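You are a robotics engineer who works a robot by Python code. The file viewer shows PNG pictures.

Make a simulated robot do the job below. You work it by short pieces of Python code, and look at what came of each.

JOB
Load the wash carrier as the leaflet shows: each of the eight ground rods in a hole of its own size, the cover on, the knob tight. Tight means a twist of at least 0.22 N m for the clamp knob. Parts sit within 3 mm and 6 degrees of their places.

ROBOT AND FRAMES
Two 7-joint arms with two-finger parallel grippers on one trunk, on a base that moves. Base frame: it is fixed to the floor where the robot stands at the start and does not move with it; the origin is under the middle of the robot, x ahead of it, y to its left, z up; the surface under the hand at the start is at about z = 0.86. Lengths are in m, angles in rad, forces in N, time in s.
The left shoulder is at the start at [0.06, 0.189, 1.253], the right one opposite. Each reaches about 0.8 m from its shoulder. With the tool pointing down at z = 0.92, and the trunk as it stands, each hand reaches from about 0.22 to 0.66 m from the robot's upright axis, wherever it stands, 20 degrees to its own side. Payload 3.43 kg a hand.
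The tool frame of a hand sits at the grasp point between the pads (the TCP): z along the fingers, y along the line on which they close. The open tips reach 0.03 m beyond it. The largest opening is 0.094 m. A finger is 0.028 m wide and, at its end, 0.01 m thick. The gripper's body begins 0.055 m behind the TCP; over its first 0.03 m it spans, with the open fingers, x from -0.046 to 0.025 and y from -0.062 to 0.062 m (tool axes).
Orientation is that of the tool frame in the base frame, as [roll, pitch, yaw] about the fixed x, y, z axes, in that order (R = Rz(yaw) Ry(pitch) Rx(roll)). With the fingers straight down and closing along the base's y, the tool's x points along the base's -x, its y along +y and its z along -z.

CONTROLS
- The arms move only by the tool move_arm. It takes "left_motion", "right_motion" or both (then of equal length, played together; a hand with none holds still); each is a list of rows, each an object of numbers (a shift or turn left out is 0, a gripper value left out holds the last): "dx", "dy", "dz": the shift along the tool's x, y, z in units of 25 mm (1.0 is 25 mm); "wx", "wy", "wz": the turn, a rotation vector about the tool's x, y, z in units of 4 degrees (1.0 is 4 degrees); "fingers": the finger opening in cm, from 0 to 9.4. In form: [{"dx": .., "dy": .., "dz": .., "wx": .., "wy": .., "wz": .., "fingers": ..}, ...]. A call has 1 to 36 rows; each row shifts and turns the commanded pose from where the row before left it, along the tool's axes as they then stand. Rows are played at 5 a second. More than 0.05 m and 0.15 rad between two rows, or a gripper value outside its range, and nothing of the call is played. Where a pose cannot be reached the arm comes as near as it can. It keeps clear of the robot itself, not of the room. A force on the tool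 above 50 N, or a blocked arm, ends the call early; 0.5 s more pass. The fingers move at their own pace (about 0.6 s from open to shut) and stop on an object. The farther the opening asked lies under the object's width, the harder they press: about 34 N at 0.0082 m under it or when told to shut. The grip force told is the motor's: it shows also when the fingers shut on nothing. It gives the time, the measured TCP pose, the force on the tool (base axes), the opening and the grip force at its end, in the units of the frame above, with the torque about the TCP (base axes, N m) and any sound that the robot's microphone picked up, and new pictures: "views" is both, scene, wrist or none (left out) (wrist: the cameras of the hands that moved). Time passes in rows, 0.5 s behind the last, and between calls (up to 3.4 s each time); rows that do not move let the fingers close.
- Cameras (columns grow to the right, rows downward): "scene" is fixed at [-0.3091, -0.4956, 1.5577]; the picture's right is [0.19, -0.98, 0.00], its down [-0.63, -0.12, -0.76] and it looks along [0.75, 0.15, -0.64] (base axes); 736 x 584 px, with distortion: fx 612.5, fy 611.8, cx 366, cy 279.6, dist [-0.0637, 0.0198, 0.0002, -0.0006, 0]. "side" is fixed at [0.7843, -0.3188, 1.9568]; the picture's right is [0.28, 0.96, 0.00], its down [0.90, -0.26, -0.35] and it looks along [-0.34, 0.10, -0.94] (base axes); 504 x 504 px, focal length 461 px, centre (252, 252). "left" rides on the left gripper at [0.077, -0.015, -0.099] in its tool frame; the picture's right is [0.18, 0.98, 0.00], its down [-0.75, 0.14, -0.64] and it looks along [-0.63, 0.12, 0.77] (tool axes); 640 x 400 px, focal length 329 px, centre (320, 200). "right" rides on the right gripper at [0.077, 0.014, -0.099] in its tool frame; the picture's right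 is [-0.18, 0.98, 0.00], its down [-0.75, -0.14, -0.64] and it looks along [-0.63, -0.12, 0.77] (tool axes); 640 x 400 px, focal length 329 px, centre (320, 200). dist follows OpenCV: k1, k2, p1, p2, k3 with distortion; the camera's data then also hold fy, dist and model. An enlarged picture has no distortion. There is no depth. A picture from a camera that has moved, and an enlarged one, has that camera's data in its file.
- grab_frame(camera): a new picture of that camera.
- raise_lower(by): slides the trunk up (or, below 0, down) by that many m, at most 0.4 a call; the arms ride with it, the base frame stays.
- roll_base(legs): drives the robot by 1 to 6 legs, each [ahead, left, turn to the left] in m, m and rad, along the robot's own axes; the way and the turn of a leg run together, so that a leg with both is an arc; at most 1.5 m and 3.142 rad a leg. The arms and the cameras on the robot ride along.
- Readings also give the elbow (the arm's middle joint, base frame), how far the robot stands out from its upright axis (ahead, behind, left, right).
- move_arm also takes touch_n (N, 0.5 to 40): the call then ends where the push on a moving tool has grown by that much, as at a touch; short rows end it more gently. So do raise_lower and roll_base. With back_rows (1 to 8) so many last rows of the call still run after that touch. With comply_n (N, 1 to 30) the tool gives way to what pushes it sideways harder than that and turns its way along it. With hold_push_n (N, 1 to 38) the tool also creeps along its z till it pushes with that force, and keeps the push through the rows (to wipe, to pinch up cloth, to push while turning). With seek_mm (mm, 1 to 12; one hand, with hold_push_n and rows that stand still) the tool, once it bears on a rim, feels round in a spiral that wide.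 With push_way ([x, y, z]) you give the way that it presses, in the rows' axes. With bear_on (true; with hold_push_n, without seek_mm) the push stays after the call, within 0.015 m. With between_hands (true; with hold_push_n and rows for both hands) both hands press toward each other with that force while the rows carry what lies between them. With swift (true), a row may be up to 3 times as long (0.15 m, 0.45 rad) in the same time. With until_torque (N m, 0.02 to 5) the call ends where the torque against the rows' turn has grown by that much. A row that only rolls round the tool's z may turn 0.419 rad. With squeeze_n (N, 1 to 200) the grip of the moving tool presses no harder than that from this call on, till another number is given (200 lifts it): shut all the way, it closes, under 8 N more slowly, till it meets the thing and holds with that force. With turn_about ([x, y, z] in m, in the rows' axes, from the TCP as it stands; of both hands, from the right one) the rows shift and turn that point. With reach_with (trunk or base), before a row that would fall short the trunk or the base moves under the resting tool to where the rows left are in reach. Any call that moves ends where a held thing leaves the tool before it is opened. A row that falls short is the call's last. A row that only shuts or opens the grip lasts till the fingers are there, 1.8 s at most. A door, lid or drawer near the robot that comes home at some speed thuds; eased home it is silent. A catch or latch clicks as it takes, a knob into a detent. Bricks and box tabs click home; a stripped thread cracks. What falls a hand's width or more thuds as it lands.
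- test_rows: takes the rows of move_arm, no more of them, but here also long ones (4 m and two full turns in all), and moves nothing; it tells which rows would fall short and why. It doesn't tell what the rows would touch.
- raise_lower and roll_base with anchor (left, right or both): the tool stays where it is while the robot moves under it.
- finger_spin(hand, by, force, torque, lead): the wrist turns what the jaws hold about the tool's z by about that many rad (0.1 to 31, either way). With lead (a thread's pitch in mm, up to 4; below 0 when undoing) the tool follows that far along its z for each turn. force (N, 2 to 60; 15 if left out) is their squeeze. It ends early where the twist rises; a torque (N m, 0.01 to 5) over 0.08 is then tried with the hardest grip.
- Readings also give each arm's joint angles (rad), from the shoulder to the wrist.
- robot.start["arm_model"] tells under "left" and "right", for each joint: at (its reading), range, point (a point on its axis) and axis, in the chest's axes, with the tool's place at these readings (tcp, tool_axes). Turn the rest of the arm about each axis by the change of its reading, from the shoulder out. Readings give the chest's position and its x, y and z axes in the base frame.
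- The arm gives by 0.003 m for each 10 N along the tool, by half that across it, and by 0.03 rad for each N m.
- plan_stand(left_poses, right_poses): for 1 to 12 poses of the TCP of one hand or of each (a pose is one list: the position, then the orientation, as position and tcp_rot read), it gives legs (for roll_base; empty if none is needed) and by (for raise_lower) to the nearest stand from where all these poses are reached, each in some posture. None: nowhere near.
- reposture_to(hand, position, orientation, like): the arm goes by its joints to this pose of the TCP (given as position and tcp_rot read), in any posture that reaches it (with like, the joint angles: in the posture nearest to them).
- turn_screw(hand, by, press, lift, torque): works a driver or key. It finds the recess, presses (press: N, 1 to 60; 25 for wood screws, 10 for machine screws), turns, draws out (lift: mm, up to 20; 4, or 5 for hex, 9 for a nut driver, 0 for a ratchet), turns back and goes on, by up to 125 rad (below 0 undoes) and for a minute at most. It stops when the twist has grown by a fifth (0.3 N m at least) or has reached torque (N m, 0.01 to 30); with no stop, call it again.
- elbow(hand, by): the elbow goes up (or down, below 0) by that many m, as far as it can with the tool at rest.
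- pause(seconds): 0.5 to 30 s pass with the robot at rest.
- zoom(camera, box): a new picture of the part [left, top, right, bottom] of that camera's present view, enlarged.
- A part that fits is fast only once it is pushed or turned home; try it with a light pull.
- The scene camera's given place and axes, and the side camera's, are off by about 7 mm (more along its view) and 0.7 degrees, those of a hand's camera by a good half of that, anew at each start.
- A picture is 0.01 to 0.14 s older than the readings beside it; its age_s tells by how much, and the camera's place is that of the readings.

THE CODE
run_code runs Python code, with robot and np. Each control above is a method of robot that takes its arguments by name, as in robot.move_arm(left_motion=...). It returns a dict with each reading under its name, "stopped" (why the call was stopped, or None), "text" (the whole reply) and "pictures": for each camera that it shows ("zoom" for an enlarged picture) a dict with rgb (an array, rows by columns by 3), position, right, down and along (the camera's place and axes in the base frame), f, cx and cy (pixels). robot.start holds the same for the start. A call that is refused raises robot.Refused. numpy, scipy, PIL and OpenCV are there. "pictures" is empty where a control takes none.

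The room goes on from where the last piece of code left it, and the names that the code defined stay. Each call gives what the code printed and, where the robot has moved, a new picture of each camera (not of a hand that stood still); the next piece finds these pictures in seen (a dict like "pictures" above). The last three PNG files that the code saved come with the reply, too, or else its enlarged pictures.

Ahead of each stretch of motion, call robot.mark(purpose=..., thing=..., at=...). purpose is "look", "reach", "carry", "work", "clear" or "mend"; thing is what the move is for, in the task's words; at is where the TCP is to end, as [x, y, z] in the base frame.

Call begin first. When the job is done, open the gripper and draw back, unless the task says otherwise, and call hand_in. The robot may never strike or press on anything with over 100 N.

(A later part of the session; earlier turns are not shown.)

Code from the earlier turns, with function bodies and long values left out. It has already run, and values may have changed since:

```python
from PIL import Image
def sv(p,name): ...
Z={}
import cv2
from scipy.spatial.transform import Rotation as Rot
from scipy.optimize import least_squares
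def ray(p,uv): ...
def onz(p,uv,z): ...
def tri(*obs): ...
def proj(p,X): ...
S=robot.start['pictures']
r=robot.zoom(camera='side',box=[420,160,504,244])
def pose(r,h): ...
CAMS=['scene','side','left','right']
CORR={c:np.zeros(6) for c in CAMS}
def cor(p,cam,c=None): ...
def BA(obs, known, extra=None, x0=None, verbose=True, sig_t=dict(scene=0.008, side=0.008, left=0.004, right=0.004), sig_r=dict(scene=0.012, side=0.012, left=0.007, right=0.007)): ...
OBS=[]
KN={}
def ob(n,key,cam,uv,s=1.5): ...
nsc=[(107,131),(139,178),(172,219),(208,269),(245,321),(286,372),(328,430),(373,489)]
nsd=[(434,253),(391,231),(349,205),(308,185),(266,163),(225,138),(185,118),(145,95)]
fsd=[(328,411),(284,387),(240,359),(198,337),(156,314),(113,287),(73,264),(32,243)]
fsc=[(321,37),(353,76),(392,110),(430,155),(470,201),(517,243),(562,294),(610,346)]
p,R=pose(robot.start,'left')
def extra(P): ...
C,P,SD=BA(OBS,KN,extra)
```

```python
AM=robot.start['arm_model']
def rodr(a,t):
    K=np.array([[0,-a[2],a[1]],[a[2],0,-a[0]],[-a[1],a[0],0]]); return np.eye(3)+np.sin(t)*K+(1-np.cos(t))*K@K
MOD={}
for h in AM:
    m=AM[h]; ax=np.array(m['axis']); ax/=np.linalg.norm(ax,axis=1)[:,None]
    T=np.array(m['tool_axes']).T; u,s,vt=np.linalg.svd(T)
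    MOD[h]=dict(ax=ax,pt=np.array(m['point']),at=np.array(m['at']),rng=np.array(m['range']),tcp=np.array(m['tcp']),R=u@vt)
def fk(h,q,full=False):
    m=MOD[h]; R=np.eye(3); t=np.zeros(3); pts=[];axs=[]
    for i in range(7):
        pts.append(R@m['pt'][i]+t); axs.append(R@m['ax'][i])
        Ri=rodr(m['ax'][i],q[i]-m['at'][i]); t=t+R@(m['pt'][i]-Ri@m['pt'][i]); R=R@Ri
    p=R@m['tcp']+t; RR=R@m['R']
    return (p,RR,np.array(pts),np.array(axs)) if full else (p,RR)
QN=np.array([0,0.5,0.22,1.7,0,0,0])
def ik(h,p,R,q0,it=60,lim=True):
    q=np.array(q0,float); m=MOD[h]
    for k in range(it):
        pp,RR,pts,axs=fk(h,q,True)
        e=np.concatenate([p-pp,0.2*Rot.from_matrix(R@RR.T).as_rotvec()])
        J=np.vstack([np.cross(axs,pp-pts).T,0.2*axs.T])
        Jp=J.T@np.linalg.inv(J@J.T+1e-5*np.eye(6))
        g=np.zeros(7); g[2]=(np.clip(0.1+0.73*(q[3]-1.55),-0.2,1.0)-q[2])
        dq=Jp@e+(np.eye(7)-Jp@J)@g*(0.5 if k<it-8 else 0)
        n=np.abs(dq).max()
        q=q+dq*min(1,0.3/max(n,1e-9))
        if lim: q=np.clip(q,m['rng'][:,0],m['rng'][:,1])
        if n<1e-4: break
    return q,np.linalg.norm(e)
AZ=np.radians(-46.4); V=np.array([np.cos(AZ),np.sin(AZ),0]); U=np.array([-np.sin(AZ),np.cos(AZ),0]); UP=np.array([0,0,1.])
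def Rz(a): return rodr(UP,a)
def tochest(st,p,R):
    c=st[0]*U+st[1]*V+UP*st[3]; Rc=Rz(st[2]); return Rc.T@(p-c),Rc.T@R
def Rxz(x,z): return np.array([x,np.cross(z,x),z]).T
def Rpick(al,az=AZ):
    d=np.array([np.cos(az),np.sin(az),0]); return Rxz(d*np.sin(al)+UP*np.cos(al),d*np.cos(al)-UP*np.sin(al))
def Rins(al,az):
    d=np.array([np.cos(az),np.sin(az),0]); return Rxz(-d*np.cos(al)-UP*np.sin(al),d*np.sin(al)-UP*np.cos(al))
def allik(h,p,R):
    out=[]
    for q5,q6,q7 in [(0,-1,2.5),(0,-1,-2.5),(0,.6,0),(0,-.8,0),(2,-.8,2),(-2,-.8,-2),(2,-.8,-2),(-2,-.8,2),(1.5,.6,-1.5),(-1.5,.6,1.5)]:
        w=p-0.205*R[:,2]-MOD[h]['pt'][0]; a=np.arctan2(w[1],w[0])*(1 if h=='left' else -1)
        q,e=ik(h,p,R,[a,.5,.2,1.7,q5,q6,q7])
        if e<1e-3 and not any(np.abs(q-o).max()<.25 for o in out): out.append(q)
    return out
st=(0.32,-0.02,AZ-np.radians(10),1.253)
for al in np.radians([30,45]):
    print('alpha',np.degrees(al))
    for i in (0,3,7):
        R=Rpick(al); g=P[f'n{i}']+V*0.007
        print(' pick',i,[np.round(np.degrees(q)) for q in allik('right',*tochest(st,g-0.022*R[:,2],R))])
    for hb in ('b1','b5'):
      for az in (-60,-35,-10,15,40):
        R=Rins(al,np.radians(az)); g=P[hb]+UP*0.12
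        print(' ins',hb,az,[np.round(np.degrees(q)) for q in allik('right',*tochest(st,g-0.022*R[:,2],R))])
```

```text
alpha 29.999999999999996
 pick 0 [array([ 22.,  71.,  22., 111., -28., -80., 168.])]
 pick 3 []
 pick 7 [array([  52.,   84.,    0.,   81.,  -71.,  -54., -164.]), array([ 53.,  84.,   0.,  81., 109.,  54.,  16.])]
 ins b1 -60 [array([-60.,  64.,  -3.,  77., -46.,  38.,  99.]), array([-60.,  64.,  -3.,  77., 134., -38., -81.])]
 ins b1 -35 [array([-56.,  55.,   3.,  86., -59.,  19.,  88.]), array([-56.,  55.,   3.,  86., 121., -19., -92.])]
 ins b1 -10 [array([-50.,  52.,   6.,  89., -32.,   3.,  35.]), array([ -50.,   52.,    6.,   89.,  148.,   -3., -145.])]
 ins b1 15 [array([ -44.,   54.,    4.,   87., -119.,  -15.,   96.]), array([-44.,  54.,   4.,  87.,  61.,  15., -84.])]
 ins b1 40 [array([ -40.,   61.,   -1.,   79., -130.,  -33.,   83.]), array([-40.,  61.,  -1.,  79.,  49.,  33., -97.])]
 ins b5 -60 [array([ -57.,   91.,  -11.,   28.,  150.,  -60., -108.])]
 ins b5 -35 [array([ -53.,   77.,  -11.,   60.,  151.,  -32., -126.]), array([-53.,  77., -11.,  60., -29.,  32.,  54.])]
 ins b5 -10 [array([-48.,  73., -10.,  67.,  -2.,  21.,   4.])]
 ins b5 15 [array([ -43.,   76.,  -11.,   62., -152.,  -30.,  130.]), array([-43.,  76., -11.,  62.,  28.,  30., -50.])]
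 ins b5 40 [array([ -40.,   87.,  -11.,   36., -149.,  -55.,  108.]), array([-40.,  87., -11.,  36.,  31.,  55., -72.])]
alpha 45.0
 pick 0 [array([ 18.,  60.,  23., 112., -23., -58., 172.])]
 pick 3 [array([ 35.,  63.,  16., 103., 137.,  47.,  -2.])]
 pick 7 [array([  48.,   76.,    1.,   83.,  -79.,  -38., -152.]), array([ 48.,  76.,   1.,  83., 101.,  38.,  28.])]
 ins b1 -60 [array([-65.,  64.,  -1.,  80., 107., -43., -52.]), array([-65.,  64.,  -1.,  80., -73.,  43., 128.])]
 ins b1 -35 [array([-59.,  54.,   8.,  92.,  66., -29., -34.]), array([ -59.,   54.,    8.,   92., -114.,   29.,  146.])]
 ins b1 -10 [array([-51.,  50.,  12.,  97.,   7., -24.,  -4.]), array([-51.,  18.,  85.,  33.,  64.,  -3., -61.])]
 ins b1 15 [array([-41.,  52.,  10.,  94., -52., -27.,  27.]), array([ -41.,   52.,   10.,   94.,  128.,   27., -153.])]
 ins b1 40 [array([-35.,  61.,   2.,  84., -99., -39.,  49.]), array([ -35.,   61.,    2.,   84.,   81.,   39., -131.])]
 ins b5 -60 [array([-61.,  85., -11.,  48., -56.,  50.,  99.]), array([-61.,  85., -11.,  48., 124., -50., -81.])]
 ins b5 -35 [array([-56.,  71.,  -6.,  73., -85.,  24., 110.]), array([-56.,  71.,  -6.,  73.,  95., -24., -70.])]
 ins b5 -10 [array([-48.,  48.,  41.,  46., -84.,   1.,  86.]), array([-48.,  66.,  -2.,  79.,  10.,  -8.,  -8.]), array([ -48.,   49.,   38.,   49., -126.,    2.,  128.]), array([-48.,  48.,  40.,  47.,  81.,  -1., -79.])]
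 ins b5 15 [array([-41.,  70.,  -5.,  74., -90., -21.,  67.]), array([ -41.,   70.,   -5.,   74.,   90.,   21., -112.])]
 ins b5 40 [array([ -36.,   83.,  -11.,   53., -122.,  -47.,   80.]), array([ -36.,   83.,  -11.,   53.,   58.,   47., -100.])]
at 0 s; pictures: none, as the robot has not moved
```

```python
AL=np.radians(45); GZ=0.022
def Rpick(al=AL,az=AZ):   # camera under the hand; rod runs along (-sin al,0,cos al) in the tool
    d=np.array([np.cos(az),np.sin(az),0]); return Rxz(-d*np.sin(al)-UP*np.cos(al),d*np.cos(al)-UP*np.sin(al))
def Rins(az,al=AL):
    d=np.array([np.cos(az),np.sin(az),0]); return Rxz(d*np.cos(al)+UP*np.sin(al),d*np.sin(al)-UP*np.cos(al))
def Rdown(az):  # camera on the side opposite to az
    d=np.array([np.cos(az),np.sin(az),0]); return Rxz(-d,-UP)
def reach(h,st,p,R):
    pc,Rc=tochest(st,p,R); w=pc-0.205*Rc[:,2]-MOD[h]['pt'][1]; return np.linalg.norm(w)
def show(st):
    print('stand',st[:2],np.degrees(st[2]),st[3],'xy',(st[0]*U+st[1]*V)[:2])
    for i in (0,7):
        R=Rpick(); p=P[f'n{i}']+V*0.005-GZ*R[:,2]
        print(' pick',i,round(reach('right',st,p,R),3),[np.round(np.degrees(q)) for q in allik('right',*tochest(st,p,R)) if q[5]<0])
    for hb,az in (('b4',-38),('b5',40),('b3',15),('b6',25),('b2',25),('b0',25)):
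        R=Rins(np.radians(az))
        for dz in (0.12,0.2):
            p=P[hb]+UP*dz-GZ*R[:,2]
            print(' ins',hb,az,dz,round(reach('right',st,p,R),3),[np.round(np.degrees(q)) for q in allik('right',*tochest(st,p,R)) if q[5]<0])
    for n,p in dict(sleeve=P['sleeve'],yel=P['yhub']+UP*.015,knob=P['knob']+UP*.015,car=P['stud']+UP*.06,red=np.array([.734,-.345,.9])).items():
        print(' ',n,'L',round(reach('left',st,p,Rdown(0)),3),'R',round(reach('right',st,p,Rdown(0)),3))
show((0.37,-0.005,AZ-np.radians(5),1.253))
show((0.37,0.02,AZ-np.radians(5),1.35))
print(onz(cor(S['side'],'side'),(330,232),0.1),onz(cor(S['side'],'side'),(240,194),0.12),onz(cor(S['side'],'side'),(297,181),0.12))
print('leg',onz(cor(S['scene'],'scene'),(196,440),0.0)@np.array([U,V]).T)
```

```text
stand (0.37, -0.005) -51.400000000000006 1.253 xy [0.2645 0.2588]
 pick 0 0.335 [array([ 37.,  60.,  23., 112., -34., -56., -11.])]
 pick 7 0.514 [array([ 60.,  82.,  -4.,  76., -94., -40.,  39.])]
 ins b4 -38 0.12 0.467 [array([-54.,  58.,   4.,  87.,  77., -28., 136.])]
 ins b4 -38 0.2 0.458 [array([-54.,  47.,   6.,  89.,  93., -27., 118.])]
 ins b5 40 0.12 0.518 [array([ -27.,   70.,   -5.,   74., -110.,  -43., -120.])]
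 ins b5 40 0.2 0.51 [array([ -27.,   59.,   -3.,   77., -117.,  -46., -110.])]
 ins b3 15 0.12 0.425 [array([ -38.,   51.,   11.,   96.,  -48.,  -27., -156.])]
 ins b3 15 0.2 0.415 [array([ -38.,   38.,   12.,   98.,  -66.,  -22., -137.])]
 ins b6 25 0.12 0.474 [array([ -26.,   60.,    3.,   85.,  -89.,  -33., -132.])]
 ins b6 25 0.2 0.465 [array([ -26.,   48.,    5.,   87., -101.,  -34., -118.])]
 ins b2 25 0.12 0.41 [array([ -33.,   48.,   13.,   99.,  -63.,  -33., -154.])]
 ins b2 25 0.2 0.4 [array([ -33.,   35.,   14.,  101.,  -79.,  -30., -136.])]
 ins b0 25 0.12 0.414 [array([ -24.,   49.,   12.,   98.,  -74.,  -35., -151.])]
 ins b0 25 0.2 0.404 [array([ -24.,   36.,   14.,  100.,  -88.,  -34., -134.])]
  sleeve L 0.516 R 0.37
  yel L 0.581 R 0.576
  knob L 0.433 R 0.43
  car L 0.418 R 0.555
  red L 0.749 R 0.744
stand (0.37, 0.02) -51.400000000000006 1.35 xy [0.2817 0.2407]
 pick 0 0.39 [array([ 40.,  82.,  16., 102., -35., -61., -17.])]
 pick 7 0.551 [array([ 63., 103., -11.,  63., -96., -41.,  37.])]
 ins b4 -38 0.12 0.48 [array([-57.,  73.,   2.,  84.,  64., -32., 153.])]
 ins b4 -38 0.2 0.455 [array([-57.,  58.,   6.,  90.,  72., -31., 144.])]
 ins b5 40 0.12 0.522 [array([ -28.,   82.,   -6.,   73.,  -98.,  -40., -135.])]
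 ins b5 40 0.2 0.499 [array([ -28.,   67.,   -1.,   80., -102.,  -41., -129.])]
 ins b3 15 0.12 0.437 [array([ -40.,   66.,    9.,   93.,  -33.,  -35., -171.])]
 ins b3 15 0.2 0.409 [array([ -40.,   51.,   13.,   99.,  -39.,  -30., -165.])]
 ins b6 25 0.12 0.48 [array([ -27.,   73.,    2.,   84.,  -72.,  -35., -152.])]
 ins b6 25 0.2 0.455 [array([ -27.,   58.,    6.,   90.,  -79.,  -33., -143.])]
 ins b2 25 0.12 0.422 [array([ -35.,   64.,   11.,   96.,  -48.,  -39., -171.])]
 ins b2 25 0.2 0.393 [array([ -35.,   48.,   15.,  102.,  -54.,  -35., -163.])]
 ins b0 25 0.12 0.424 [array([ -26.,   65.,   11.,   96.,  -58.,  -40., -170.])]
 ins b0 25 0.2 0.395 [array([ -26.,   49.,   15.,  101.,  -66.,  -37., -161.])]
  sleeve L 0.536 R 0.396
  yel L 0.593 R 0.586
  knob L 0.458 R 0.453
  car L 0.393 R 0.535
  red L 0.752 R 0.746
[0.1154 0.2249 0.1   ] [-0.1616 -0.1049  0.12  ] [-0.1538  0.1592  0.12  ]
leg [0.6151 0.3351]
at 0 s; pictures: none, as the robot has not moved
```

```python
d2r=np.radians
RED=onz(cor(Z['red_side'],'side'),(250,251),0.884); print('red',RED)
def show(st):
    print('stand',st[:2],np.degrees(st[2]),st[3],'xy',(st[0]*U+st[1]*V)[:2])
    def one(n,h,g,R):
        p=g-GZ*R[:,2]
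        print(' ',h[0],n,round(reach(h,st,p,R),3),[np.round(np.degrees(q)).astype(int).tolist() for q in allik(h,*tochest(st,p,R))])
    for i in (0,7): one(f'pick{i}','right',P[f'n{i}']+V*0.005,Rpick())
    for hb,az in (('b4',-36),('b5',40),('b3',15),('b6',25),('b2',25),('b0',25)):
        one(f'{hb} {az}','right',P[hb]+UP*.12,Rins(d2r(az)))
    c=P['stud']*[1,1,0]
    one('sleeve','right',P['sleeve']-UP*.012,Rins(d2r(15),d2r(40)))
    for z in (1.09,.92): one('sl post','right',c+UP*z,Rins(d2r(26),d2r(40)))
    for az in (-125,-100,-40):
        one(f'yel {az}','left',P['yhub']-UP*.005,Rins(d2r(az),d2r(30)))
        for z in (1.07,.95): one('   post','left',c+UP*z,Rins(d2r(az+31.6),d2r(30)))
    for az in (-90,-75,-40): one(f'red {az}','left',RED-UP*.005,Rins(d2r(az),d2r(30)))
    one('knob','left',P['knob']-UP*.008,Rdown(d2r(-70)))
    one('knob post','left',c+UP*1.04,Rdown(d2r(-45)))
show((0.335,0.04,AZ-d2r(15),1.253))
im=Z['rf_sc']['rgb'].copy(); p,R=pose(robot.start,'right')
pc=cor(Z['rf_sc'],'scene')
for t in [(.077,.014,-.099),(.025,.062,-.055),(.025,-.062,-.055),(.025,.062,-.085),(.025,-.062,-.085),(.014,.047,0),(.014,.047,.03),(.014,.062,0)]:
    cv2.circle(im,tuple(np.round(proj(pc,p+R@t)).astype(int).tolist()),3,(255,0,0),-1)
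Image.fromarray(im).save('a.png')
im=Z['lf_side']['rgb'].copy(); p,R=pose(robot.start,'left'); pc=cor(Z['lf_side'],'side')
for t in [(.025,-.062,-.055),(-.046,-.062,-.055),(-.046,-.062,-.085),(.025,-.062,-.085),(.014,-.062,0),(-.014,-.062,0),(.077,-.015,-.099)]:
    cv2.circle(im,tuple(np.round(proj(pc,p+R@t)).astype(int).tolist()),3,(255,0,0),-1)
Image.fromarray(im).save('b.png')
```

```text
red [ 0.7303 -0.3421  0.884 ]
stand (0.335, 0.04) -61.4 1.253 xy [0.2702 0.2021]
  r pick0 0.309 [[21, 59, 26, 116, -28, -63, -14]]
  r pick7 0.477 [[49, 75, 3, 85, -83, -40, 25], [49, 75, 3, 85, 97, 40, -155]]
  r b4 -36 0.486 [[-68, 62, 1, 83, 85, -28, 128], [-68, 62, 1, 83, -95, 28, -52]]
  r b5 40 0.524 [[-41, 71, -6, 73, -109, -41, -117], [-41, 71, -6, 73, 71, 41, 64]]
  r b3 15 0.438 [[-53, 53, 9, 93, -44, -24, -156], [-53, 53, 9, 93, 136, 24, 25]]
  r b6 25 0.479 [[-40, 61, 2, 84, -86, -31, -131], [-40, 61, 2, 84, 94, 31, 49]]
  r b2 25 0.421 [[-49, 50, 11, 97, -59, -30, -153], [-49, 50, 11, 97, 121, 30, 27]]
  r b0 25 0.419 [[-40, 50, 12, 97, -69, -33, -151], [-40, 50, 12, 97, 111, 33, 29]]
  r sleeve 0.335 [[6, 55, 23, 112, -72, -42, 166], [6, 55, 23, 112, 108, 42, -14]]
  r sl post 0.452 [[-45, 43, 7, 90, -107, -27, -106], [-45, 43, 7, 90, 73, 27, 74]]
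  r sl post 0.48 [[-45, 69, 2, 84, -74, -27, -142], [-45, 69, 2, 84, 106, 27, 38]]
  l yel -125 0.453 [[4, 67, 7, 90, -97, -28, -147], [4, 67, 7, 90, 83, 28, 33]]
  l    post 0.273 [[33, 9, 30, 122, -100, -27, -140], [33, 9, 30, 122, 80, 27, 40]]
  l    post 0.293 [[33, 37, 28, 119, 119, 31, -5]]
  l yel -100 0.417 [[0, 62, 12, 97, -50, -24, -167], [0, 62, 12, 97, 130, 24, 13]]
  l    post 0.236 [[26, 3, 34, 128, -57, -19, -154], [26, 3, 34, 128, 123, 19, 26]]
  l    post 0.259 [[26, 34, 32, 124, -26, -39, 171], [26, 34, 32, 124, 154, 39, -9]]
  l yel -40 0.418 [[-18, 62, 12, 97, 51, -24, 166], [-18, 62, 12, 97, -129, 24, -14]]
  l    post 0.257 [[0, 6, 32, 125, 86, -24, 144], [0, 6, 32, 125, -94, 24, -36]]
  l    post 0.278 [[0, 35, 29, 121, 46, -34, -171], [0, 35, 29, 121, -134, 34, 9]]
  l red -90 0.569 [[1, 92, -11, 53, -143, -24, -61], [1, 92, -11, 53, 37, 24, 119]]
  l red -75 0.559 [[-2, 90, -11, 59, 24, 14, 147], [-2, 90, -11, 59, -156, -14, -33]]
  l red -40 0.57 [[-9, 93, -11, 52, 143, -25, 62], [-9, 93, -11, 52, -37, 25, -118]]
  l knob 0.349 [[-18, 48, 24, 107, -102, 0, 111], [-18, 48, 24, 107, 114, 0, -105], [-18, 50, 21, 110, 1, -1, 8], [-18, 48, 24, 107, 93, 0, -84], [-18, 48, 24, 107, -80, 0, 90]]
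  l knob post 0.337 [[15, 20, 22, 112, 0, 26, 1]]
at 0 s; pictures: a.png, b.png
```

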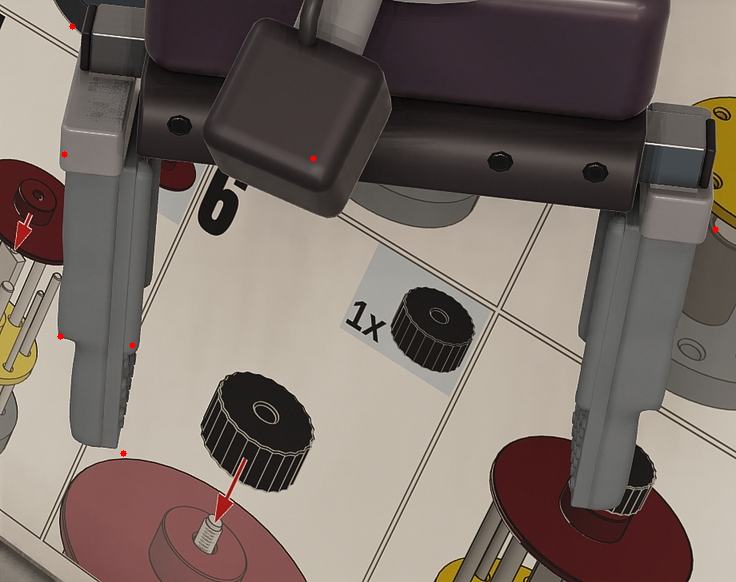

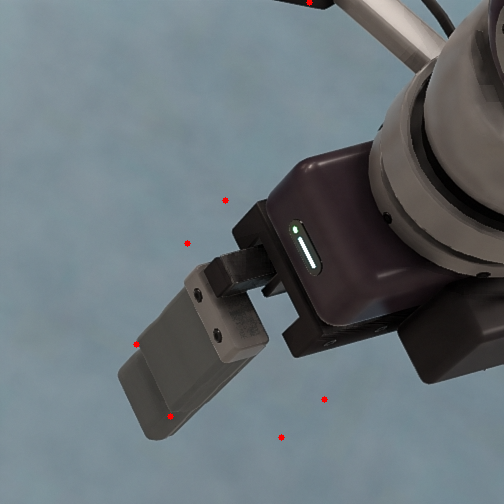

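```python
st=(0.335,0.035,AZ-d2r(10),1.253)
D=(st[0]*U+st[1]*V)[:2]; th=st[2]
Vm=np.array([[np.sin(th)/th,-(1-np.cos(th))/th],[(1-np.cos(th))/th,np.sin(th)/th]])
leg=np.linalg.solve(Vm,D); print(D,leg,th)
pR=np.append(D,0)+Rz(th)@np.array(robot.start['right_position'])
robot.mark(purpose='reach',thing='sleeve and guide plate of the wash carrier',at=pR.tolist())
r=robot.roll_base(legs=[[float(leg[0]),float(leg[1]),float(th)]])
print(r['text']); LAST=r
```

```text
[0.2667 0.2057] [0.1436 0.3201] -0.9843656981248019
time_s: 3.1
left_position: [0.7408, -0.0984, 1.0922]
left_tcp_rot: [3.14, -0.003, 2.156]
left_contact_force: [0.1, 0.4, 0.1]
left_wrist_torque: [0.0, -0.02, -0.04]
left_finger_gap: 0.0941
left_grip_force: 0.1
left_joint angles: [0.093, 0.691, 0.105, 1.55, -0.002, 0.798, -0.091]
left_elbow: [0.6056, 0.0725, 1.4593]
right_position: [-0.0198, -0.2698, 1.1062]
right_tcp_rot: [3.14, -0.001, 2.154]
right_contact_force: [0.3, 0.2, -0.2]
right_wrist_torque: [-0.02, 0.0, -0.02]
right_finger_gap: 0.0939
right_grip_force: 0.1
right_joint angles: [1.052, 0.304, 0.34, 1.871, 0.0, 0.628, -1.052]
right_elbow: [0.0613, -0.1005, 1.5107]
trunk travel left (down, up): [-0.825, 0.165]
robot x, y, heading: [0.2653, 0.2032, -0.988]
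stands out: [0.562, 0.243, 0.291, 0.563]
chest position: [0.2639, 0.2035, 1.2531]
chest axes: [[0.5522, -0.8337, -0.0013], [0.8337, 0.5522, 0.0016], [-0.0006, -0.0019, 1.0]]
at 3 s; pictures: scene, right, left, side
```

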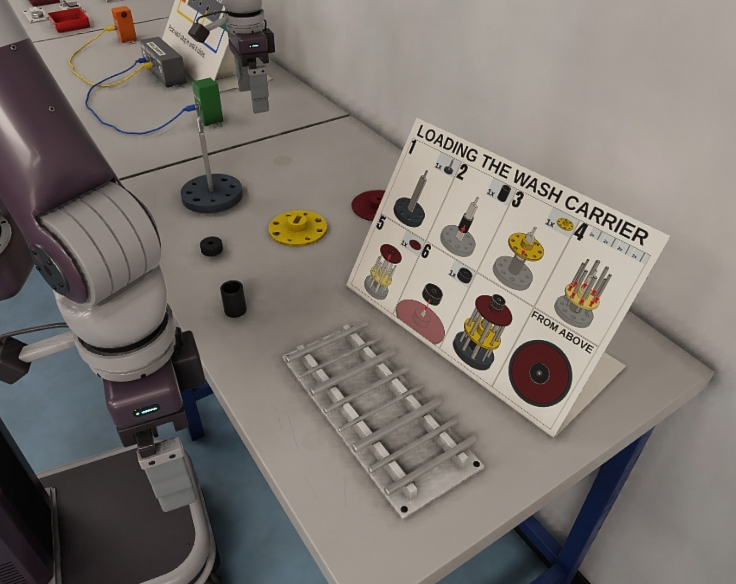

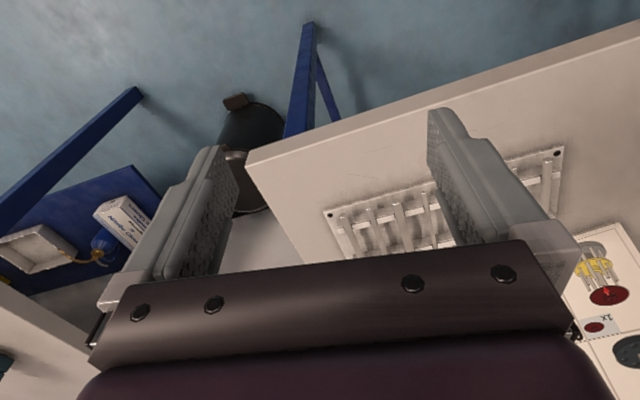

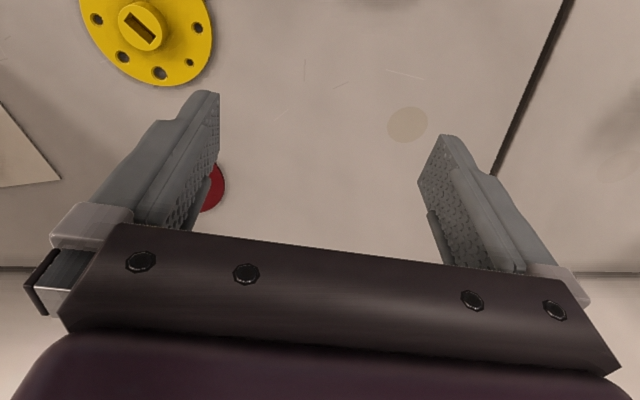

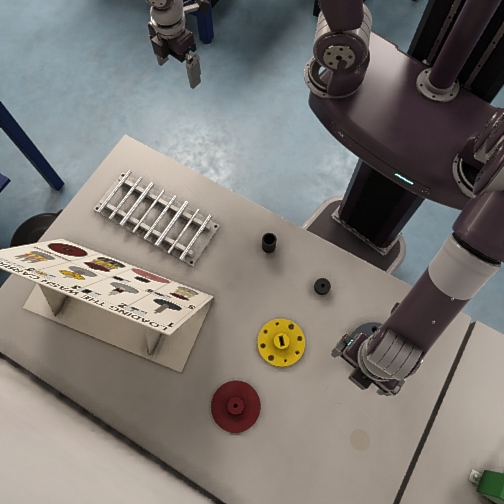

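```python
r=robot.zoom(camera='scene',box=[350,120,540,270]); sv(r['pictures']['zoom'],'a.png')
r=robot.zoom(camera='scene',box=[350,220,540,375]); sv(r['pictures']['zoom'],'b.png')
r=robot.zoom(camera='left',box=[70,0,230,100]); Z['yel_L1']=r['pictures']['zoom']; sv(r['pictures']['zoom'],'c.png')
print({k:v for k,v in Z['yel_L1'].items() if k!='rgb'})
for n in P:
    if n[0]=='y': print(n,proj(cor(Z['yel_L1'],'left'),P[n]))
```

```text
{'position': array([ 0.6857, -0.0402,  1.191 ]), 'right': array([0.7194, 0.6946, 0.0035]), 'down': array([ 0.532 , -0.5542,  0.6401]), 'along': array([ 0.4465, -0.4586, -0.7683]), 'f': 1314.3, 'cx': 1000.0, 'cy': 800.0, 'age_s': 0.046}
y0 [110.4076 -72.3247]
y1 [ 243.3999 -136.3694]
y2 [414.1199 -47.3907]
y3 [502.6562 120.7309]
y4 [470.0249 258.118 ]
y5 [352.09   302.6318]
y6 [204.4546 238.6117]
y7 [99.9827 88.4152]
yhub [274.1777 122.3979]
at 3 s; pictures: a.png, b.png, c.png
```

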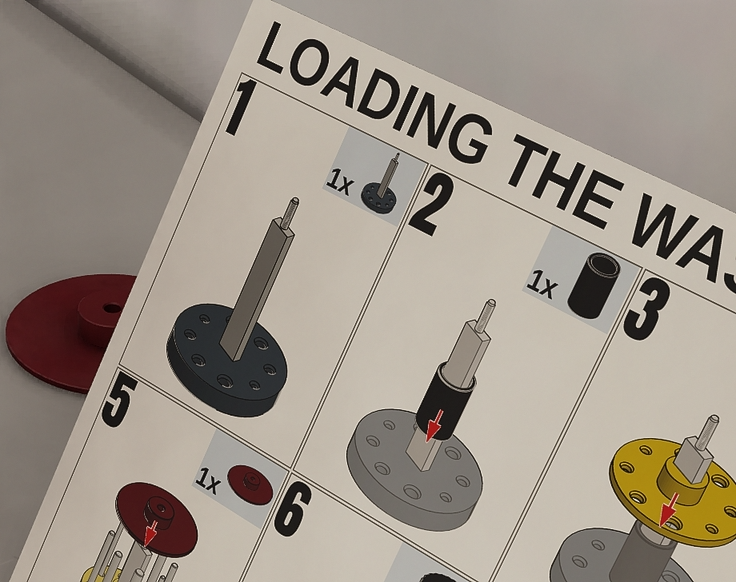

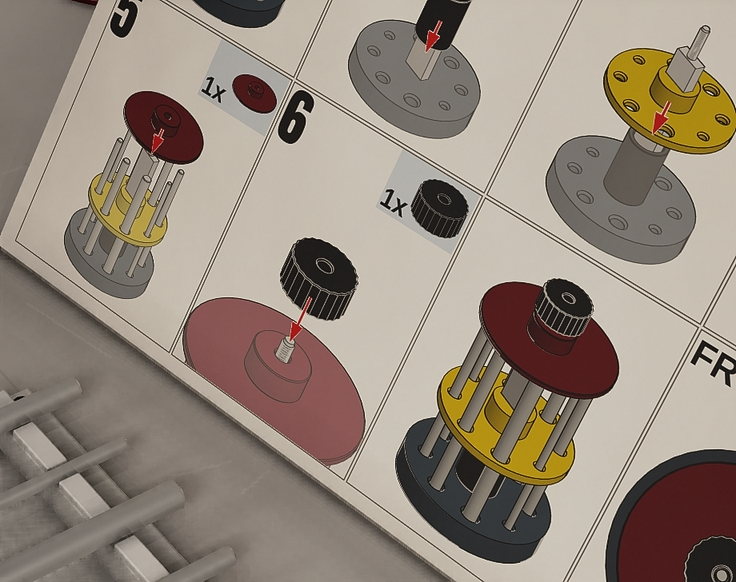

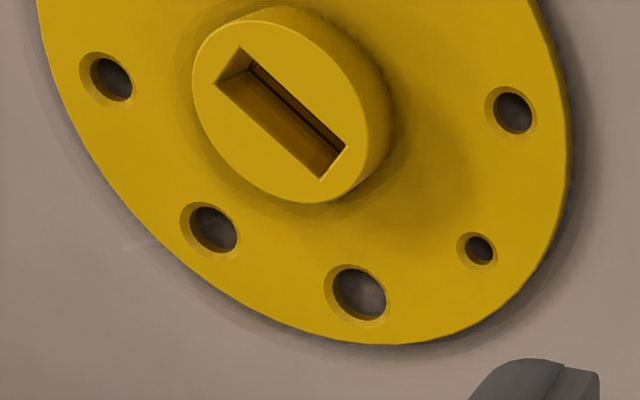

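```python
from scipy import ndimage as ndi
def samp(pc,X,sig=0.7):
    key=('_f',sig)
    g=ndi.gaussian_filter(pc['rgb'].astype(np.float32),(sig,sig,0))
    uv=proj(pc,X.reshape(-1,3))
    return np.stack([ndi.map_coordinates(g[...,c],[uv[:,1],uv[:,0]],order=1,cval=np.nan) for c in range(3)],-1).reshape(X.shape[:-1]+(3,))
def ortho(pc,c,half,n=500,ex=np.array([0,-1.,0]),ey=np.array([-1.,0,0]),gain=1):
    a=np.linspace(-half,half,n); X=c+a[None,:,None]*ex+a[:,None,None]*ey
    im=np.nan_to_num(samp(pc,X,0.3)); return np.clip(255*(im/255)**(1/gain),0,255).astype(np.uint8)
def fitcircle(pc,c,r,w=0.0012,arc=(0,360),n=90,its=3,fixr=False):
    c=np.array(c,float); th=d2r(np.linspace(arc[0],arc[1],n,endpoint=False)); dirs=np.stack([np.cos(th),np.sin(th),0*th],-1)
    for it in range(its):
        rr=r+np.linspace(-w,w,41); I=samp(pc,c+dirs[:,None,:]*rr[None,:,None])
        G=np.linalg.norm(np.gradient(I,axis=1),axis=-1); ok=np.isfinite(G).all(1); G=np.nan_to_num(G)
        G=ndi.gaussian_filter1d(G,1.0,axis=1)
        k=G[:,1:-1].argmax(1)+1; ii=np.arange(n); a,b,d=G[ii,k-1],G[ii,k],G[ii,k+1]
        ok&=(b>=a)&(b>=d)
        off=np.clip(0.5*(a-d)/(a-2*b+d-1e-9),-.5,.5); re=rr[k]+off*(rr[1]-rr[0])
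        pts=(c+dirs*re[:,None])[ok][:,:2]; wt=np.minimum(b[ok]/np.median(b[ok]),1.0)
        s=least_squares(lambda x:wt*(np.linalg.norm(pts-x[:2],axis=1)-(r if fixr else x[2]))*1e3,[c[0],c[1],r],loss='cauchy',f_scale=0.12,x_scale=1e-3)
        c[:2]=s.x[:2]; r=r if fixr else s.x[2]; w=max(w*0.7,0.0005)
    return c,r,np.median(np.abs(s.fun))
def refine(n,key,cam,uv,r,z=None,s=0.7,verbose=True,**k):
    pc=cor(Z[key],cam); z=P[n][2] if z is None else z
    c,rr,e=fitcircle(pc,onz(pc,uv,z),r,**k); uv2=proj(pc,c)
    OBS[:]=[o for o in OBS if not(o[0]==n and o[1] is Z[key])]
    ob(n,key,cam,uv2,s)
    if verbose: print(n,key,'r=%.2f'%(rr*1e3),'e=%.2f'%e,np.round(uv2-uv,1),np.round((c-P[n])[:2]*1e3,1) if n in P else '')
    return c,rr
HS={0:6,1:12,2:10,3:8,4:6,5:12,6:10,7:8}
for o in list(OBS):
    n=o[0]; key=[k for k in Z if Z[k] is o[1]][0]
    if n[0] in 'by' and n[1].isdigit():
        refine(n,key,o[2],o[3],HS[int(n[1])]/2e3+(0.0028 if n[0]=='b' else 0.0019),w=0.0009)
for n,uv in dict(y3=(510,110),y4=(477,249),y5=(356,293),y6=(209,229),y7=(106,77)).items():
    refine(n,'yel_L1','left',uv,HS[int(n[1])]/2e3+0.0019,w=0.0009)
refine('yhub','yel_L1','left',(281,112),0.019);refine('yhub','yel_side','side',(250,246),0.019);refine('yhub','yel_sc','scene',(362,239),0.019)
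refine('sleeve','sk_side','side',(92,116),0.018);refine('sleeve','sk_sc','scene',(430,357),0.018)
C,P,SD=BA(OBS,KN,extra); CORR.update(C)
cb=np.mean([P[f'b{i}'] for i in range(8)],0); cy=np.mean([P[f'y{i}'] for i in range(8)],0)
for k,c in (('b',cb),('y',cy)):
    print(c,[(round(np.linalg.norm(P[f'{k}{i}']-c)*1e3,2),round(np.degrees(np.arctan2(*(P[f'{k}{i}']-c)[[1,0]])),1)) for i in range(8)])
print(P['yhub'],P['stud'],P['sleeve'],P['knob'])
Image.fromarray(np.hstack([ortho(cor(Z['yel_side'],'side'),P['yhub'],.025,gain=1.5),ortho(cor(Z['yel_L1'],'left'),P['yhub'],.025,gain=1.5),ortho(cor(Z['base_side'],'side'),P['stud']*[1,1,0]+UP*1.015,.025)])).save('a.png')
Image.fromarray(np.hstack([ortho(cor(Z['sk_side'],'side'),P['sleeve'],.025,gain=2.5),ortho(cor(Z['sk_side'],'side'),P['knob'],.025,gain=2.5),ortho(cor(Z['red_side'],'side'),RED,.025,gain=1.5)])).save('b.png')
```

```text
b0 base_side r=5.32 e=0.04 [0.4 0.8] [ 0.3 -0. ]
b0 base_sc r=5.32 e=0.04 [ 0.8 -0.6] [0.7 0. ]
b1 base_side r=8.30 e=0.03 [1.2 1.3] [ 0.5 -0. ]
b1 base_sc r=8.32 e=0.05 [ 1.  -0.5] [0.9 0. ]
b3 base_side r=6.32 e=0.03 [-0.2  0.4] [ 0.1 -0.1]
b3 base_sc r=6.29 e=0.05 [ 0.8 -1. ] [ 0.7 -0.1]
b5 base_side r=8.30 e=0.04 [-0.5  0.6] [ 0.2 -0.2]
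b5 base_sc r=8.31 e=0.05 [ 1.3 -1.6] [ 0.9 -0.2]
b6 base_side r=7.30 e=0.03 [-0.2  1.1] [ 0.3 -0.4]
b6 base_sc r=7.33 e=0.04 [ 2.1 -0.6] [ 0.9 -0.4]
b7 base_side r=6.29 e=0.03 [0.9 1. ] [0.5 0.3]
b7 base_sc r=6.30 e=0.06 [ 0.2 -1.9] [1.  0.3]
b1 base_L0 r=8.29 e=0.07 [-1.4  1.8] [ 0.9 -0.6]
b0 base_L0 r=5.37 e=0.08 [-1.2  1. ] [ 0.7 -0.8]
b7 base_L0 r=6.33 e=0.06 [-0.7  0.8] [ 0.9 -0.9]
b4 base_side r=5.32 e=0.03 [1.  0.6] [0.3 0.3]
b2 base_sc r=7.32 e=0.04 [ 0.9 -0.7] [ 0.4 -0.2]
y0 yel_side r=4.80 e=0.03 [-0.4  0.5] [ 0.1 -0.4]
y0 yel_sc r=4.80 e=0.04 [0.9 0.4] [ 0.  -0.2]
y1 yel_side r=7.81 e=0.03 [-0.7  1.1] [ 0.4 -0.3]
y1 yel_sc r=7.80 e=0.03 [ 0.5 -0.8] [ 0.4 -0.1]
y2 yel_side r=6.82 e=0.04 [-0.   0.3] [ 0.2 -0.2]
y2 yel_sc r=6.81 e=0.04 [ 0.6 -0.7] [ 0.3 -0. ]
y3 yel_side r=5.81 e=0.04 [-0.1 -0.5] [-0. -0.]
y3 yel_sc r=5.76 e=0.05 [-0.2 -0.8] [0.1 0.1]
y4 yel_side r=4.83 e=0.03 [-0.2  0.5] [0.1 0. ]
y4 yel_sc r=4.80 e=0.07 [-0.4 -0.5] [0.3 0.1]
y5 yel_side r=7.81 e=0.04 [-0.  -0.1] [ 0.  -0.2]
y5 yel_sc r=7.78 e=0.05 [ 0.8 -0.3] [ 0.2 -0.1]
y6 yel_side r=6.83 e=0.03 [0.1 0.8] [ 0.3 -0.1]
y6 yel_sc r=6.79 e=0.04 [ 0.3 -0.3] [0.3 0. ]
y7 yel_side r=5.82 e=0.04 [0.3 1.4] [ 0.4 -0.2]
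y7 yel_sc r=5.79 e=0.04 [0.9 0.1] [ 0.3 -0.1]
y3 yel_L1 r=5.82 e=0.02 [0.3 4.5] [0.6 2.3]
y4 yel_L1 r=4.85 e=0.02 [-0.4  3.5] [0.5 2.3]
y5 yel_L1 r=7.83 e=0.03 [0.8 3.6] [0.1 2.2]
y6 yel_L1 r=6.39 e=0.06 [-0.9  1.1] [-0.2  2.5]
y7 yel_L1 r=5.39 e=0.05 [-1.   2.2] [0.1 2.6]
yhub yel_L1 r=17.81 e=0.04 [-0.3  2.6] [0.3 2.4]
yhub yel_side r=17.81 e=0.05 [-0.2 -0.4] [-0.2 -0. ]
yhub yel_sc r=17.82 e=0.06 [-0.5 -0.3] [0.1 0.2]
sleeve sk_side r=17.91 e=0.02 [-0.8  0. ] [-0.1 -0.3]
sleeve sk_sc r=17.90 e=0.03 [-0.5 -0.6] [0.2 0.2]
scene [-0.003   0.0032  0.0147 -0.0007  0.0195  0.0063] sd [0.0021 0.002  0.0022 0.0022 0.0022 0.0022]
side [ 0.0006 -0.0033  0.0032  0.0011 -0.0004  0.0008] sd [0.0035 0.0032 0.0022 0.003  0.003  0.0021]
left [-0.0042  0.0036  0.0009 -0.0043  0.0035 -0.0069] sd [0.0018 0.002  0.0019 0.0052 0.0048 0.0035]
right [-0.0012 -0.0001 -0.0086  0.0007  0.0014  0.0022] sd [0.0021 0.0021 0.0022 0.006  0.0055 0.0044]
rms 0.32933787722774294 []
[0.7002 0.0008 0.8832] [(np.float64(43.92), np.float64(-153.7)), (np.float64(43.98), np.float64(161.4)), (np.float64(43.9), np.float64(116.1)), (np.float64(43.88), np.float64(71.3)), (np.float64(43.89), np.float64(26.4)), (np.float64(43.93), np.float64(-18.7)), (np.float64(43.92), np.float64(-63.7)), (np.float64(43.89), np.float64(-108.7))]
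[ 0.6237 -0.2014  0.8684] [(np.float64(43.93), np.float64(175.0)), (np.float64(43.95), np.float64(130.0)), (np.float64(43.93), np.float64(84.9)), (np.float64(43.96), np.float64(39.9)), (np.float64(43.98), np.float64(-5.0)), (np.float64(43.98), np.float64(-49.9)), (np.float64(43.92), np.float64(-95.2)), (np.float64(44.0), np.float64(-140.1))]
[ 0.6238 -0.2013  0.8839] [0.7004 0.0008 1.0402] [ 0.3833 -0.1597  0.9115] [ 0.5235 -0.0665  0.8847]
at 3 s; pictures: a.png, b.png
```

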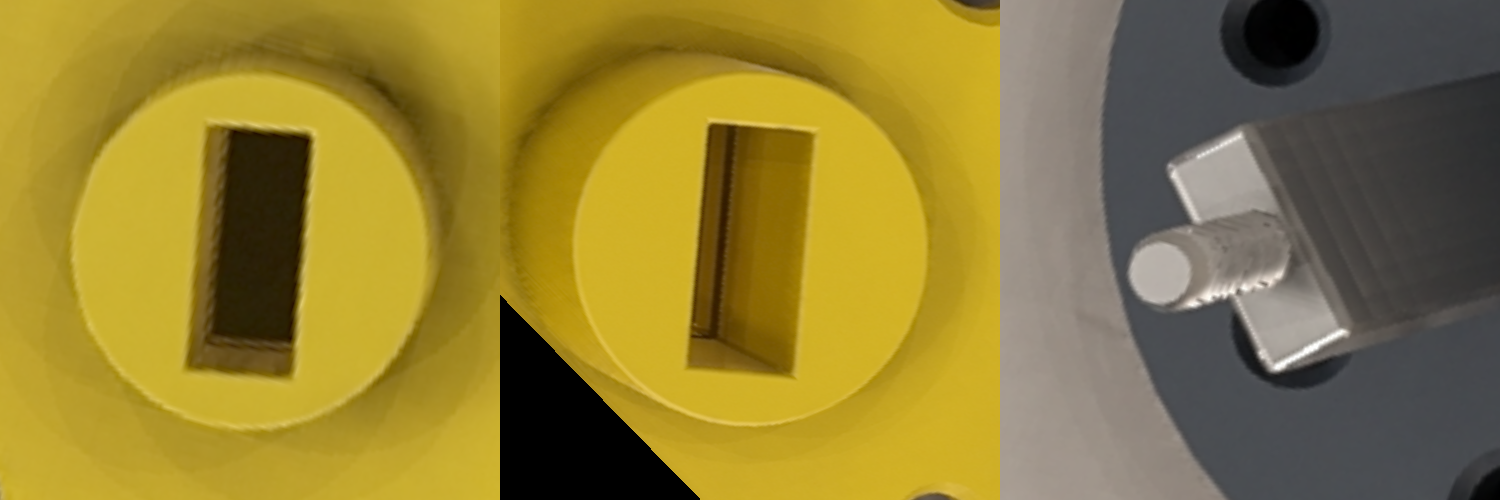

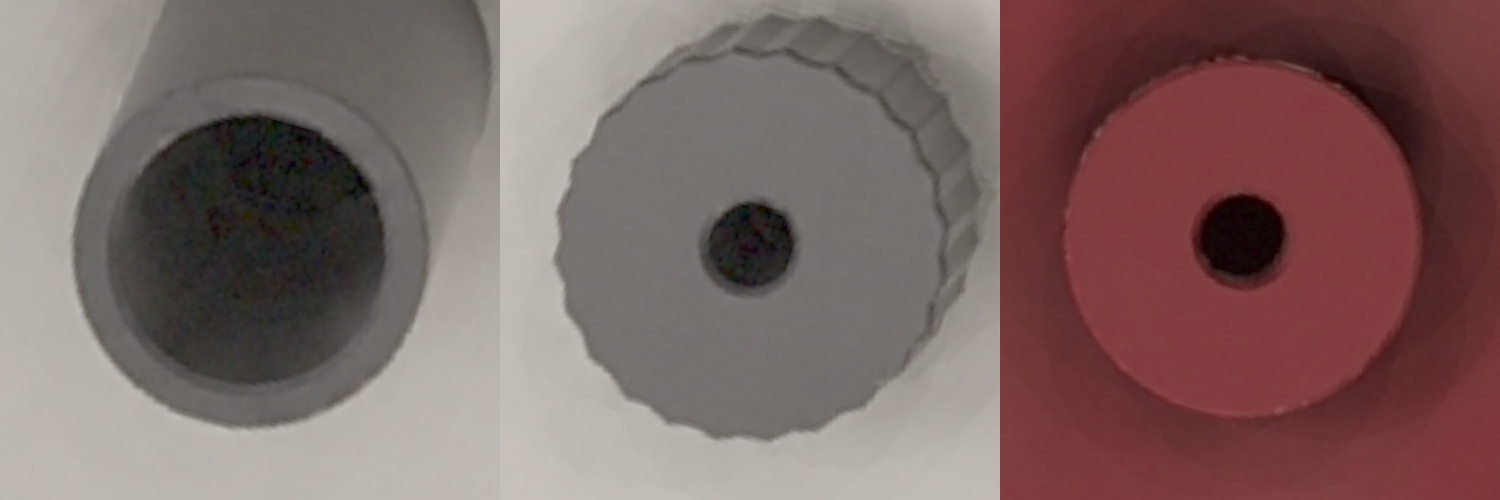

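```python
CAMT={'left':(np.array([.077,-.015,-.099]),np.array([[.18,.98,0],[-.75,.14,-.64],[-.63,.12,.77]]).T),'right':(np.array([.077,.014,-.099]),np.array([[-.18,.98,0],[-.75,-.14,-.64],[-.63,-.12,.77]]).T)}
def vcam(h,p,R):
    t,Rc=CAMT[h]; Rw=R@Rc
    return dict(position=p+R@t,right=Rw[:,0],down=Rw[:,1],along=Rw[:,2],f=329,cx=320,cy=200)
def chest(r=None):
    r=r or LAST; A=np.array(r['chest axes']).T; u,s,vt=np.linalg.svd(A); return np.array(r['chest position']),u@vt
def fkw(h,q):
    c,Rc=chest(); p,R,pts,ax=fk(h,q,True); return c+Rc@p,Rc@R,c+pts@Rc.T
def ikw(h,p,R,q0=None):
    c,Rc=chest(); 
    return ik(h,Rc.T@(p-c),Rc.T@R,q0) if q0 is not None else allik(h,Rc.T@(p-c),Rc.T@R)
print(fkw('left',np.array(LAST['left_joint angles']))[0],LAST['left_position'])
CB=cb*[1,1,0]
def objv(x,azv,dist):
    q=np.array([x[0],x[1],0.1+0.73*(x[2]-1.55),*x[2:]])
    p,R,pts=fkw('left',q); vc=vcam('left',p,R)
    a=proj(vc,CB+UP*0.88); b=proj(vc,CB+UP*1.05); d=vc['position']-CB
    return [(a[0]-322)/15,(a[1]-38)/6,(b[0]-322)/15,max(0,b[1]-205)/4,(np.degrees(np.arctan2(d[1],d[0]))-azv)/4,(np.hypot(d[0],d[1])-dist)/.01,max(0,q[5]-0.78)/.02,(vc['position'][2]-1.12)/.06]
for azv in (80,90,100):
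  for dist in (.27,.31):
    s=least_squares(objv,[1.0,.3,1.9,1.,.6,0.5],args=(azv,dist)); x=s.x
    q=np.array([x[0],x[1],0.1+0.73*(x[2]-1.55),*x[2:]]); p,R,pts=fkw('left',q); vc=vcam('left',p,R)
    print(azv,dist,round(s.cost,1),np.round(np.degrees(q)),'tcp',p,'cam',vc['position'],'W',pts[5],'tilt',round(np.degrees(np.arccos(-R[2,2]))),proj(vc,CB+UP*0.88),proj(vc,CB+UP*1.05))
for az in (25,35,45,55):
    R=Rins(d2r(az),d2r(40)); print(az,[np.round(np.degrees(q)).astype(int).tolist() for dz in (0,.07) for q in ikw('right',P['sleeve']+UP*(dz-.01)-.02*R[:,2],R) if q[5]<0])
for az in (0,10,20):
    R=Rins(d2r(az),d2r(33)); R2=Rins(d2r(az+31.4),d2r(33))
    print('yel',az,[np.round(np.degrees(q)).astype(int).tolist() for pp,RR in ((P['yhub'],R),(CB+UP*1.07,R2),(CB+UP*.95,R2)) for q in ikw('right',pp-.022*RR[:,2],RR) if q[5]<0])
```

```text
[ 0.7405 -0.0951  1.0929] [0.7408, -0.0984, 1.0922]
80 0.27 22.5 [ 84.  19.  34. 128.  70.  49.  -6.] tcp [0.6716 0.2106 1.0641] cam [0.6791 0.2362 1.1875] W [0.6546 0.3655 1.1973] tilt 49 [315.326   25.7791] [ 339.8057 -190.1181]
80 0.31 31.3 [114.  33.  38. 133.  65.  48. -19.] tcp [0.6022 0.2354 1.0434] cam [0.6078 0.2881 1.1581] W [0.5477 0.4048 1.1451] tilt 60 [298.291   29.8386] [ 343.0127 -183.6987]
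90 0.27 14.1 [ 92.  18.  38. 133.  73.  48. -14.] tcp [0.6432 0.2155 1.0655] cam [0.6481 0.2459 1.1879] W [0.6092 0.3718 1.1936] tilt 51 [310.6801  27.0534] [ 333.3704 -184.5061]
90 0.31 0.0 [ 69.   9.  32. 125.  62.  43. 189.] tcp [0.7003 0.1877 1.0917] cam [0.7002 0.3108 1.12  ] W [0.7012 0.3158 1.2518] tilt 39 [322.  38.] [322.     192.1517]
100 0.27 6.6 [108.  22.  42. 138.  76.  47. -28.] tcp [0.6039 0.2158 1.0589] cam [0.6033 0.2559 1.1787] W [0.5449 0.374  1.1751] tilt 55 [305.0683  32.6183] [ 330.1213 -177.2737]
100 0.31 0.0 [ 71.   0.  38. 133.  75.  40. 182.] tcp [0.6678 0.1849 1.0917] cam [0.6464 0.3061 1.12  ] W [0.6465 0.3112 1.2518] tilt 39 [322.  38.] [322.     192.1517]
25 [[11, 55, 21, 110, -84, -40, 169]]
35 []
45 [[9, 44, 19, 108, -119, -44, -168]]
55 [[7, 61, 13, 99, -125, -43, -172], [7, 47, 17, 104, -130, -47, -165]]
yel 0 [[-21, 71, 3, 85, -69, -20, -143], [-42, 47, 4, 86, -127, -29, -90], [-42, 64, 2, 83, -104, -24, -115]]
yel 10 [[-19, 73, 1, 82, -89, -23, -133], [-41, 51, 1, 83, -131, -37, -95], [-41, 68, -1, 79, -116, -31, -113]]
yel 20 [[-18, 77, -2, 78, -106, -29, -126], [-40, 55, -2, 78, -135, -45, -100], [-40, 72, -5, 74, -126, -38, -112]]
at 3 s; pictures: none, as the robot has not moved
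```

```python
def rotv(R): return Rot.from_matrix(R).as_rotvec()
def eul(R): return Rot.from_matrix(R).as_euler('xyz')
def torows(p0,R0,poses,fing=None):
    rows=[]
    for i,(p,R) in enumerate(poses):
        d=R0.T@(p-p0)/0.025; w=np.degrees(rotv(R0.T@R))/4
        row=dict(dx=float(d[0]),dy=float(d[1]),dz=float(d[2]),wx=float(w[0]),wy=float(w[1]),wz=float(w[2]))
        if fing is not None and fing[i] is not None: row['fingers']=float(fing[i])
        rows.append(row); p0,R0=p,R
    return rows
def timeit(dense,vmax=0.045,wmax=0.14,n=None,ramp=3):
    # dense: list of poses; resample with eased start and end
    ps=np.array([d[0] for d in dense]); Rs=Rot.from_matrix(np.array([d[1] for d in dense]))
    dl=np.linalg.norm(np.diff(ps,axis=0),axis=1)/vmax; dw=(Rs[:-1].inv()*Rs[1:]).magnitude()/wmax
    s=np.concatenate([[0],np.cumsum(np.maximum(dl,dw)+1e-9)]); L=s[-1]
    def prof(n): 
        k=np.arange(1,n+1); return np.minimum(1,np.minimum(k,n+1-k)/ramp)
    if n is None:
        n=1
        while prof(n).sum()<L: n+=1
    v=prof(n); t=np.cumsum(v)/v.sum()*L; t[-1]=L
    from scipy.spatial.transform import Slerp
    sl=Slerp(s,Rs)
    return [(np.array([np.interp(x,s,ps[:,j]) for j in range(3)]),sl(min(x,L)).as_matrix()) for x in t]
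def bez(pts,t):
    pts=[np.array(p,float) for p in pts]
    while len(pts)>1: pts=[a*(1-t)+b*t for a,b in zip(pts[:-1],pts[1:])]
    return pts[0]
def sstep(t,a=0,b=1):
    x=np.clip((t-a)/(b-a),0,1); return x*x*(3-2*x)
def curve(pts,R0,R1,a=0,b=1,N=120):
    w=rotv(R0.T@R1)
    return [(bez(pts,t),R0@Rot.from_rotvec(w*np.clip((t-a)/(b-a),0,1)).as_matrix()) for t in np.linspace(0,1,N)]
def simq(h,poses,q0=None):
    q=np.array(LAST[h+'_joint angles'] if q0 is None else q0); out=[]
    for p,R in poses:
        q,e=ikw(h,p,R,q); out.append(np.append(np.degrees(q),e*1e3))
    return np.array(out)
s=least_squares(objv,[1.2,.15,2.2,-2.06,-.75,0.15],args=(88,.31)); x=s.x
qo=np.array([x[0],x[1],0.1+0.73*(x[2]-1.55),*x[2:]]); pO,RO,_=fkw('left',qo); print(np.degrees(qo),pO,eul(RO))
q0=np.array(LAST['left_joint angles'])
for t in np.linspace(0,1,11):
    p,R,pts=fkw('left',q0+(qo-q0)*t)
    tips=np.array([p+R@[a,b,.03] for a in(-.014,.014) for b in (-.057,.057)]+[p+R@[.09,-.015,-.099]])
    print(round(t,1),p,'lowest',tips[:,2].min().round(3),'dist post',np.hypot(*(tips-CB)[:,:2].T).min().round(3))
p0,R0=pose(LAST,'right')
RS=Rins(d2r(15),d2r(40)); pS=P['sleeve']+UP*(0.06)-.02*RS[:,2]
path=timeit(curve([p0,p0+(pS-p0)*[.5,.5,0],pS+UP*.06,pS],R0,RS,0,.9))
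print(len(path)); print(np.round(simq('right',path)))
print(robot.test_rows(right_motion=torows(p0,R0,path))['text'])
```

```text
[  68.6726   10.9197   30.9967  123.4209 -120.1118  -44.337    10.2723] [0.7068 0.1876 1.0917] [2.9996 0.6619 1.2998]
0.0 [ 0.7405 -0.0951  1.0929] lowest 1.063 dist post 0.037
0.1 [ 0.8009 -0.0483  1.0901] lowest 1.051 dist post 0.03
0.2 [ 0.8476 -0.0031  1.0913] lowest 1.046 dist post 0.092
0.3 [0.8797 0.0382 1.0935] lowest 1.043 dist post 0.141
0.4 [0.8966 0.0744 1.0947] lowest 1.042 dist post 0.17
0.5 [0.8983 0.1051 1.0937] lowest 1.04 dist post 0.18
0.6 [0.885  0.1303 1.0905] lowest 1.037 dist post 0.178
0.7 [0.8575 0.1505 1.0864] lowest 1.035 dist post 0.167
0.8 [0.8171 0.1664 1.0836] lowest 1.035 dist post 0.156
0.9 [0.7659 0.1786 1.0846] lowest 1.04 dist post 0.155
1.0 [0.7068 0.1876 1.0917] lowest 1.053 dist post 0.158
17
[[ 58.  17.  20. 108.  -0.  37. -56.   0.]
 [ 55.  16.  21. 109.   0.  38. -48.   0.]
 [ 50.  14.  22. 111.   2.  39. -38.   0.]
 [ 46.  13.  23. 112.   5.  40. -28.   0.]
 [ 41.  13.  24. 114.   9.  41. -20.   0.]
 [ 37.  13.  25. 115.  14.  41. -12.   0.]
 [ 33.  14.  25. 115.  19.  41.  -6.   0.]
 [ 29.  15.  26. 116.  26.  40.  -1.   0.]
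 [ 26.  17.  26. 117.  34.  39.   2.   0.]
 [ 22.  19.  27. 117.  42.  38.   5.   0.]
 [ 20.  21.  27. 118.  51.  37.   5.   0.]
 [ 17.  23.  27. 118.  61.  36.   5.   0.]
 [ 15.  26.  28. 119.  72.  36.   3.   0.]
 [ 14.  28.  28. 119.  83.  37.   1.   0.]
 [ 12.  31.  28. 120.  93.  39.  -1.   0.]
 [ 12.  34.  29. 120.  99.  40.  -3.   0.]
 [ 11.  37.  28. 119. 102.  41.  -6.   0.]]
every row is in reach
at 3 s; pictures: scene, side
```

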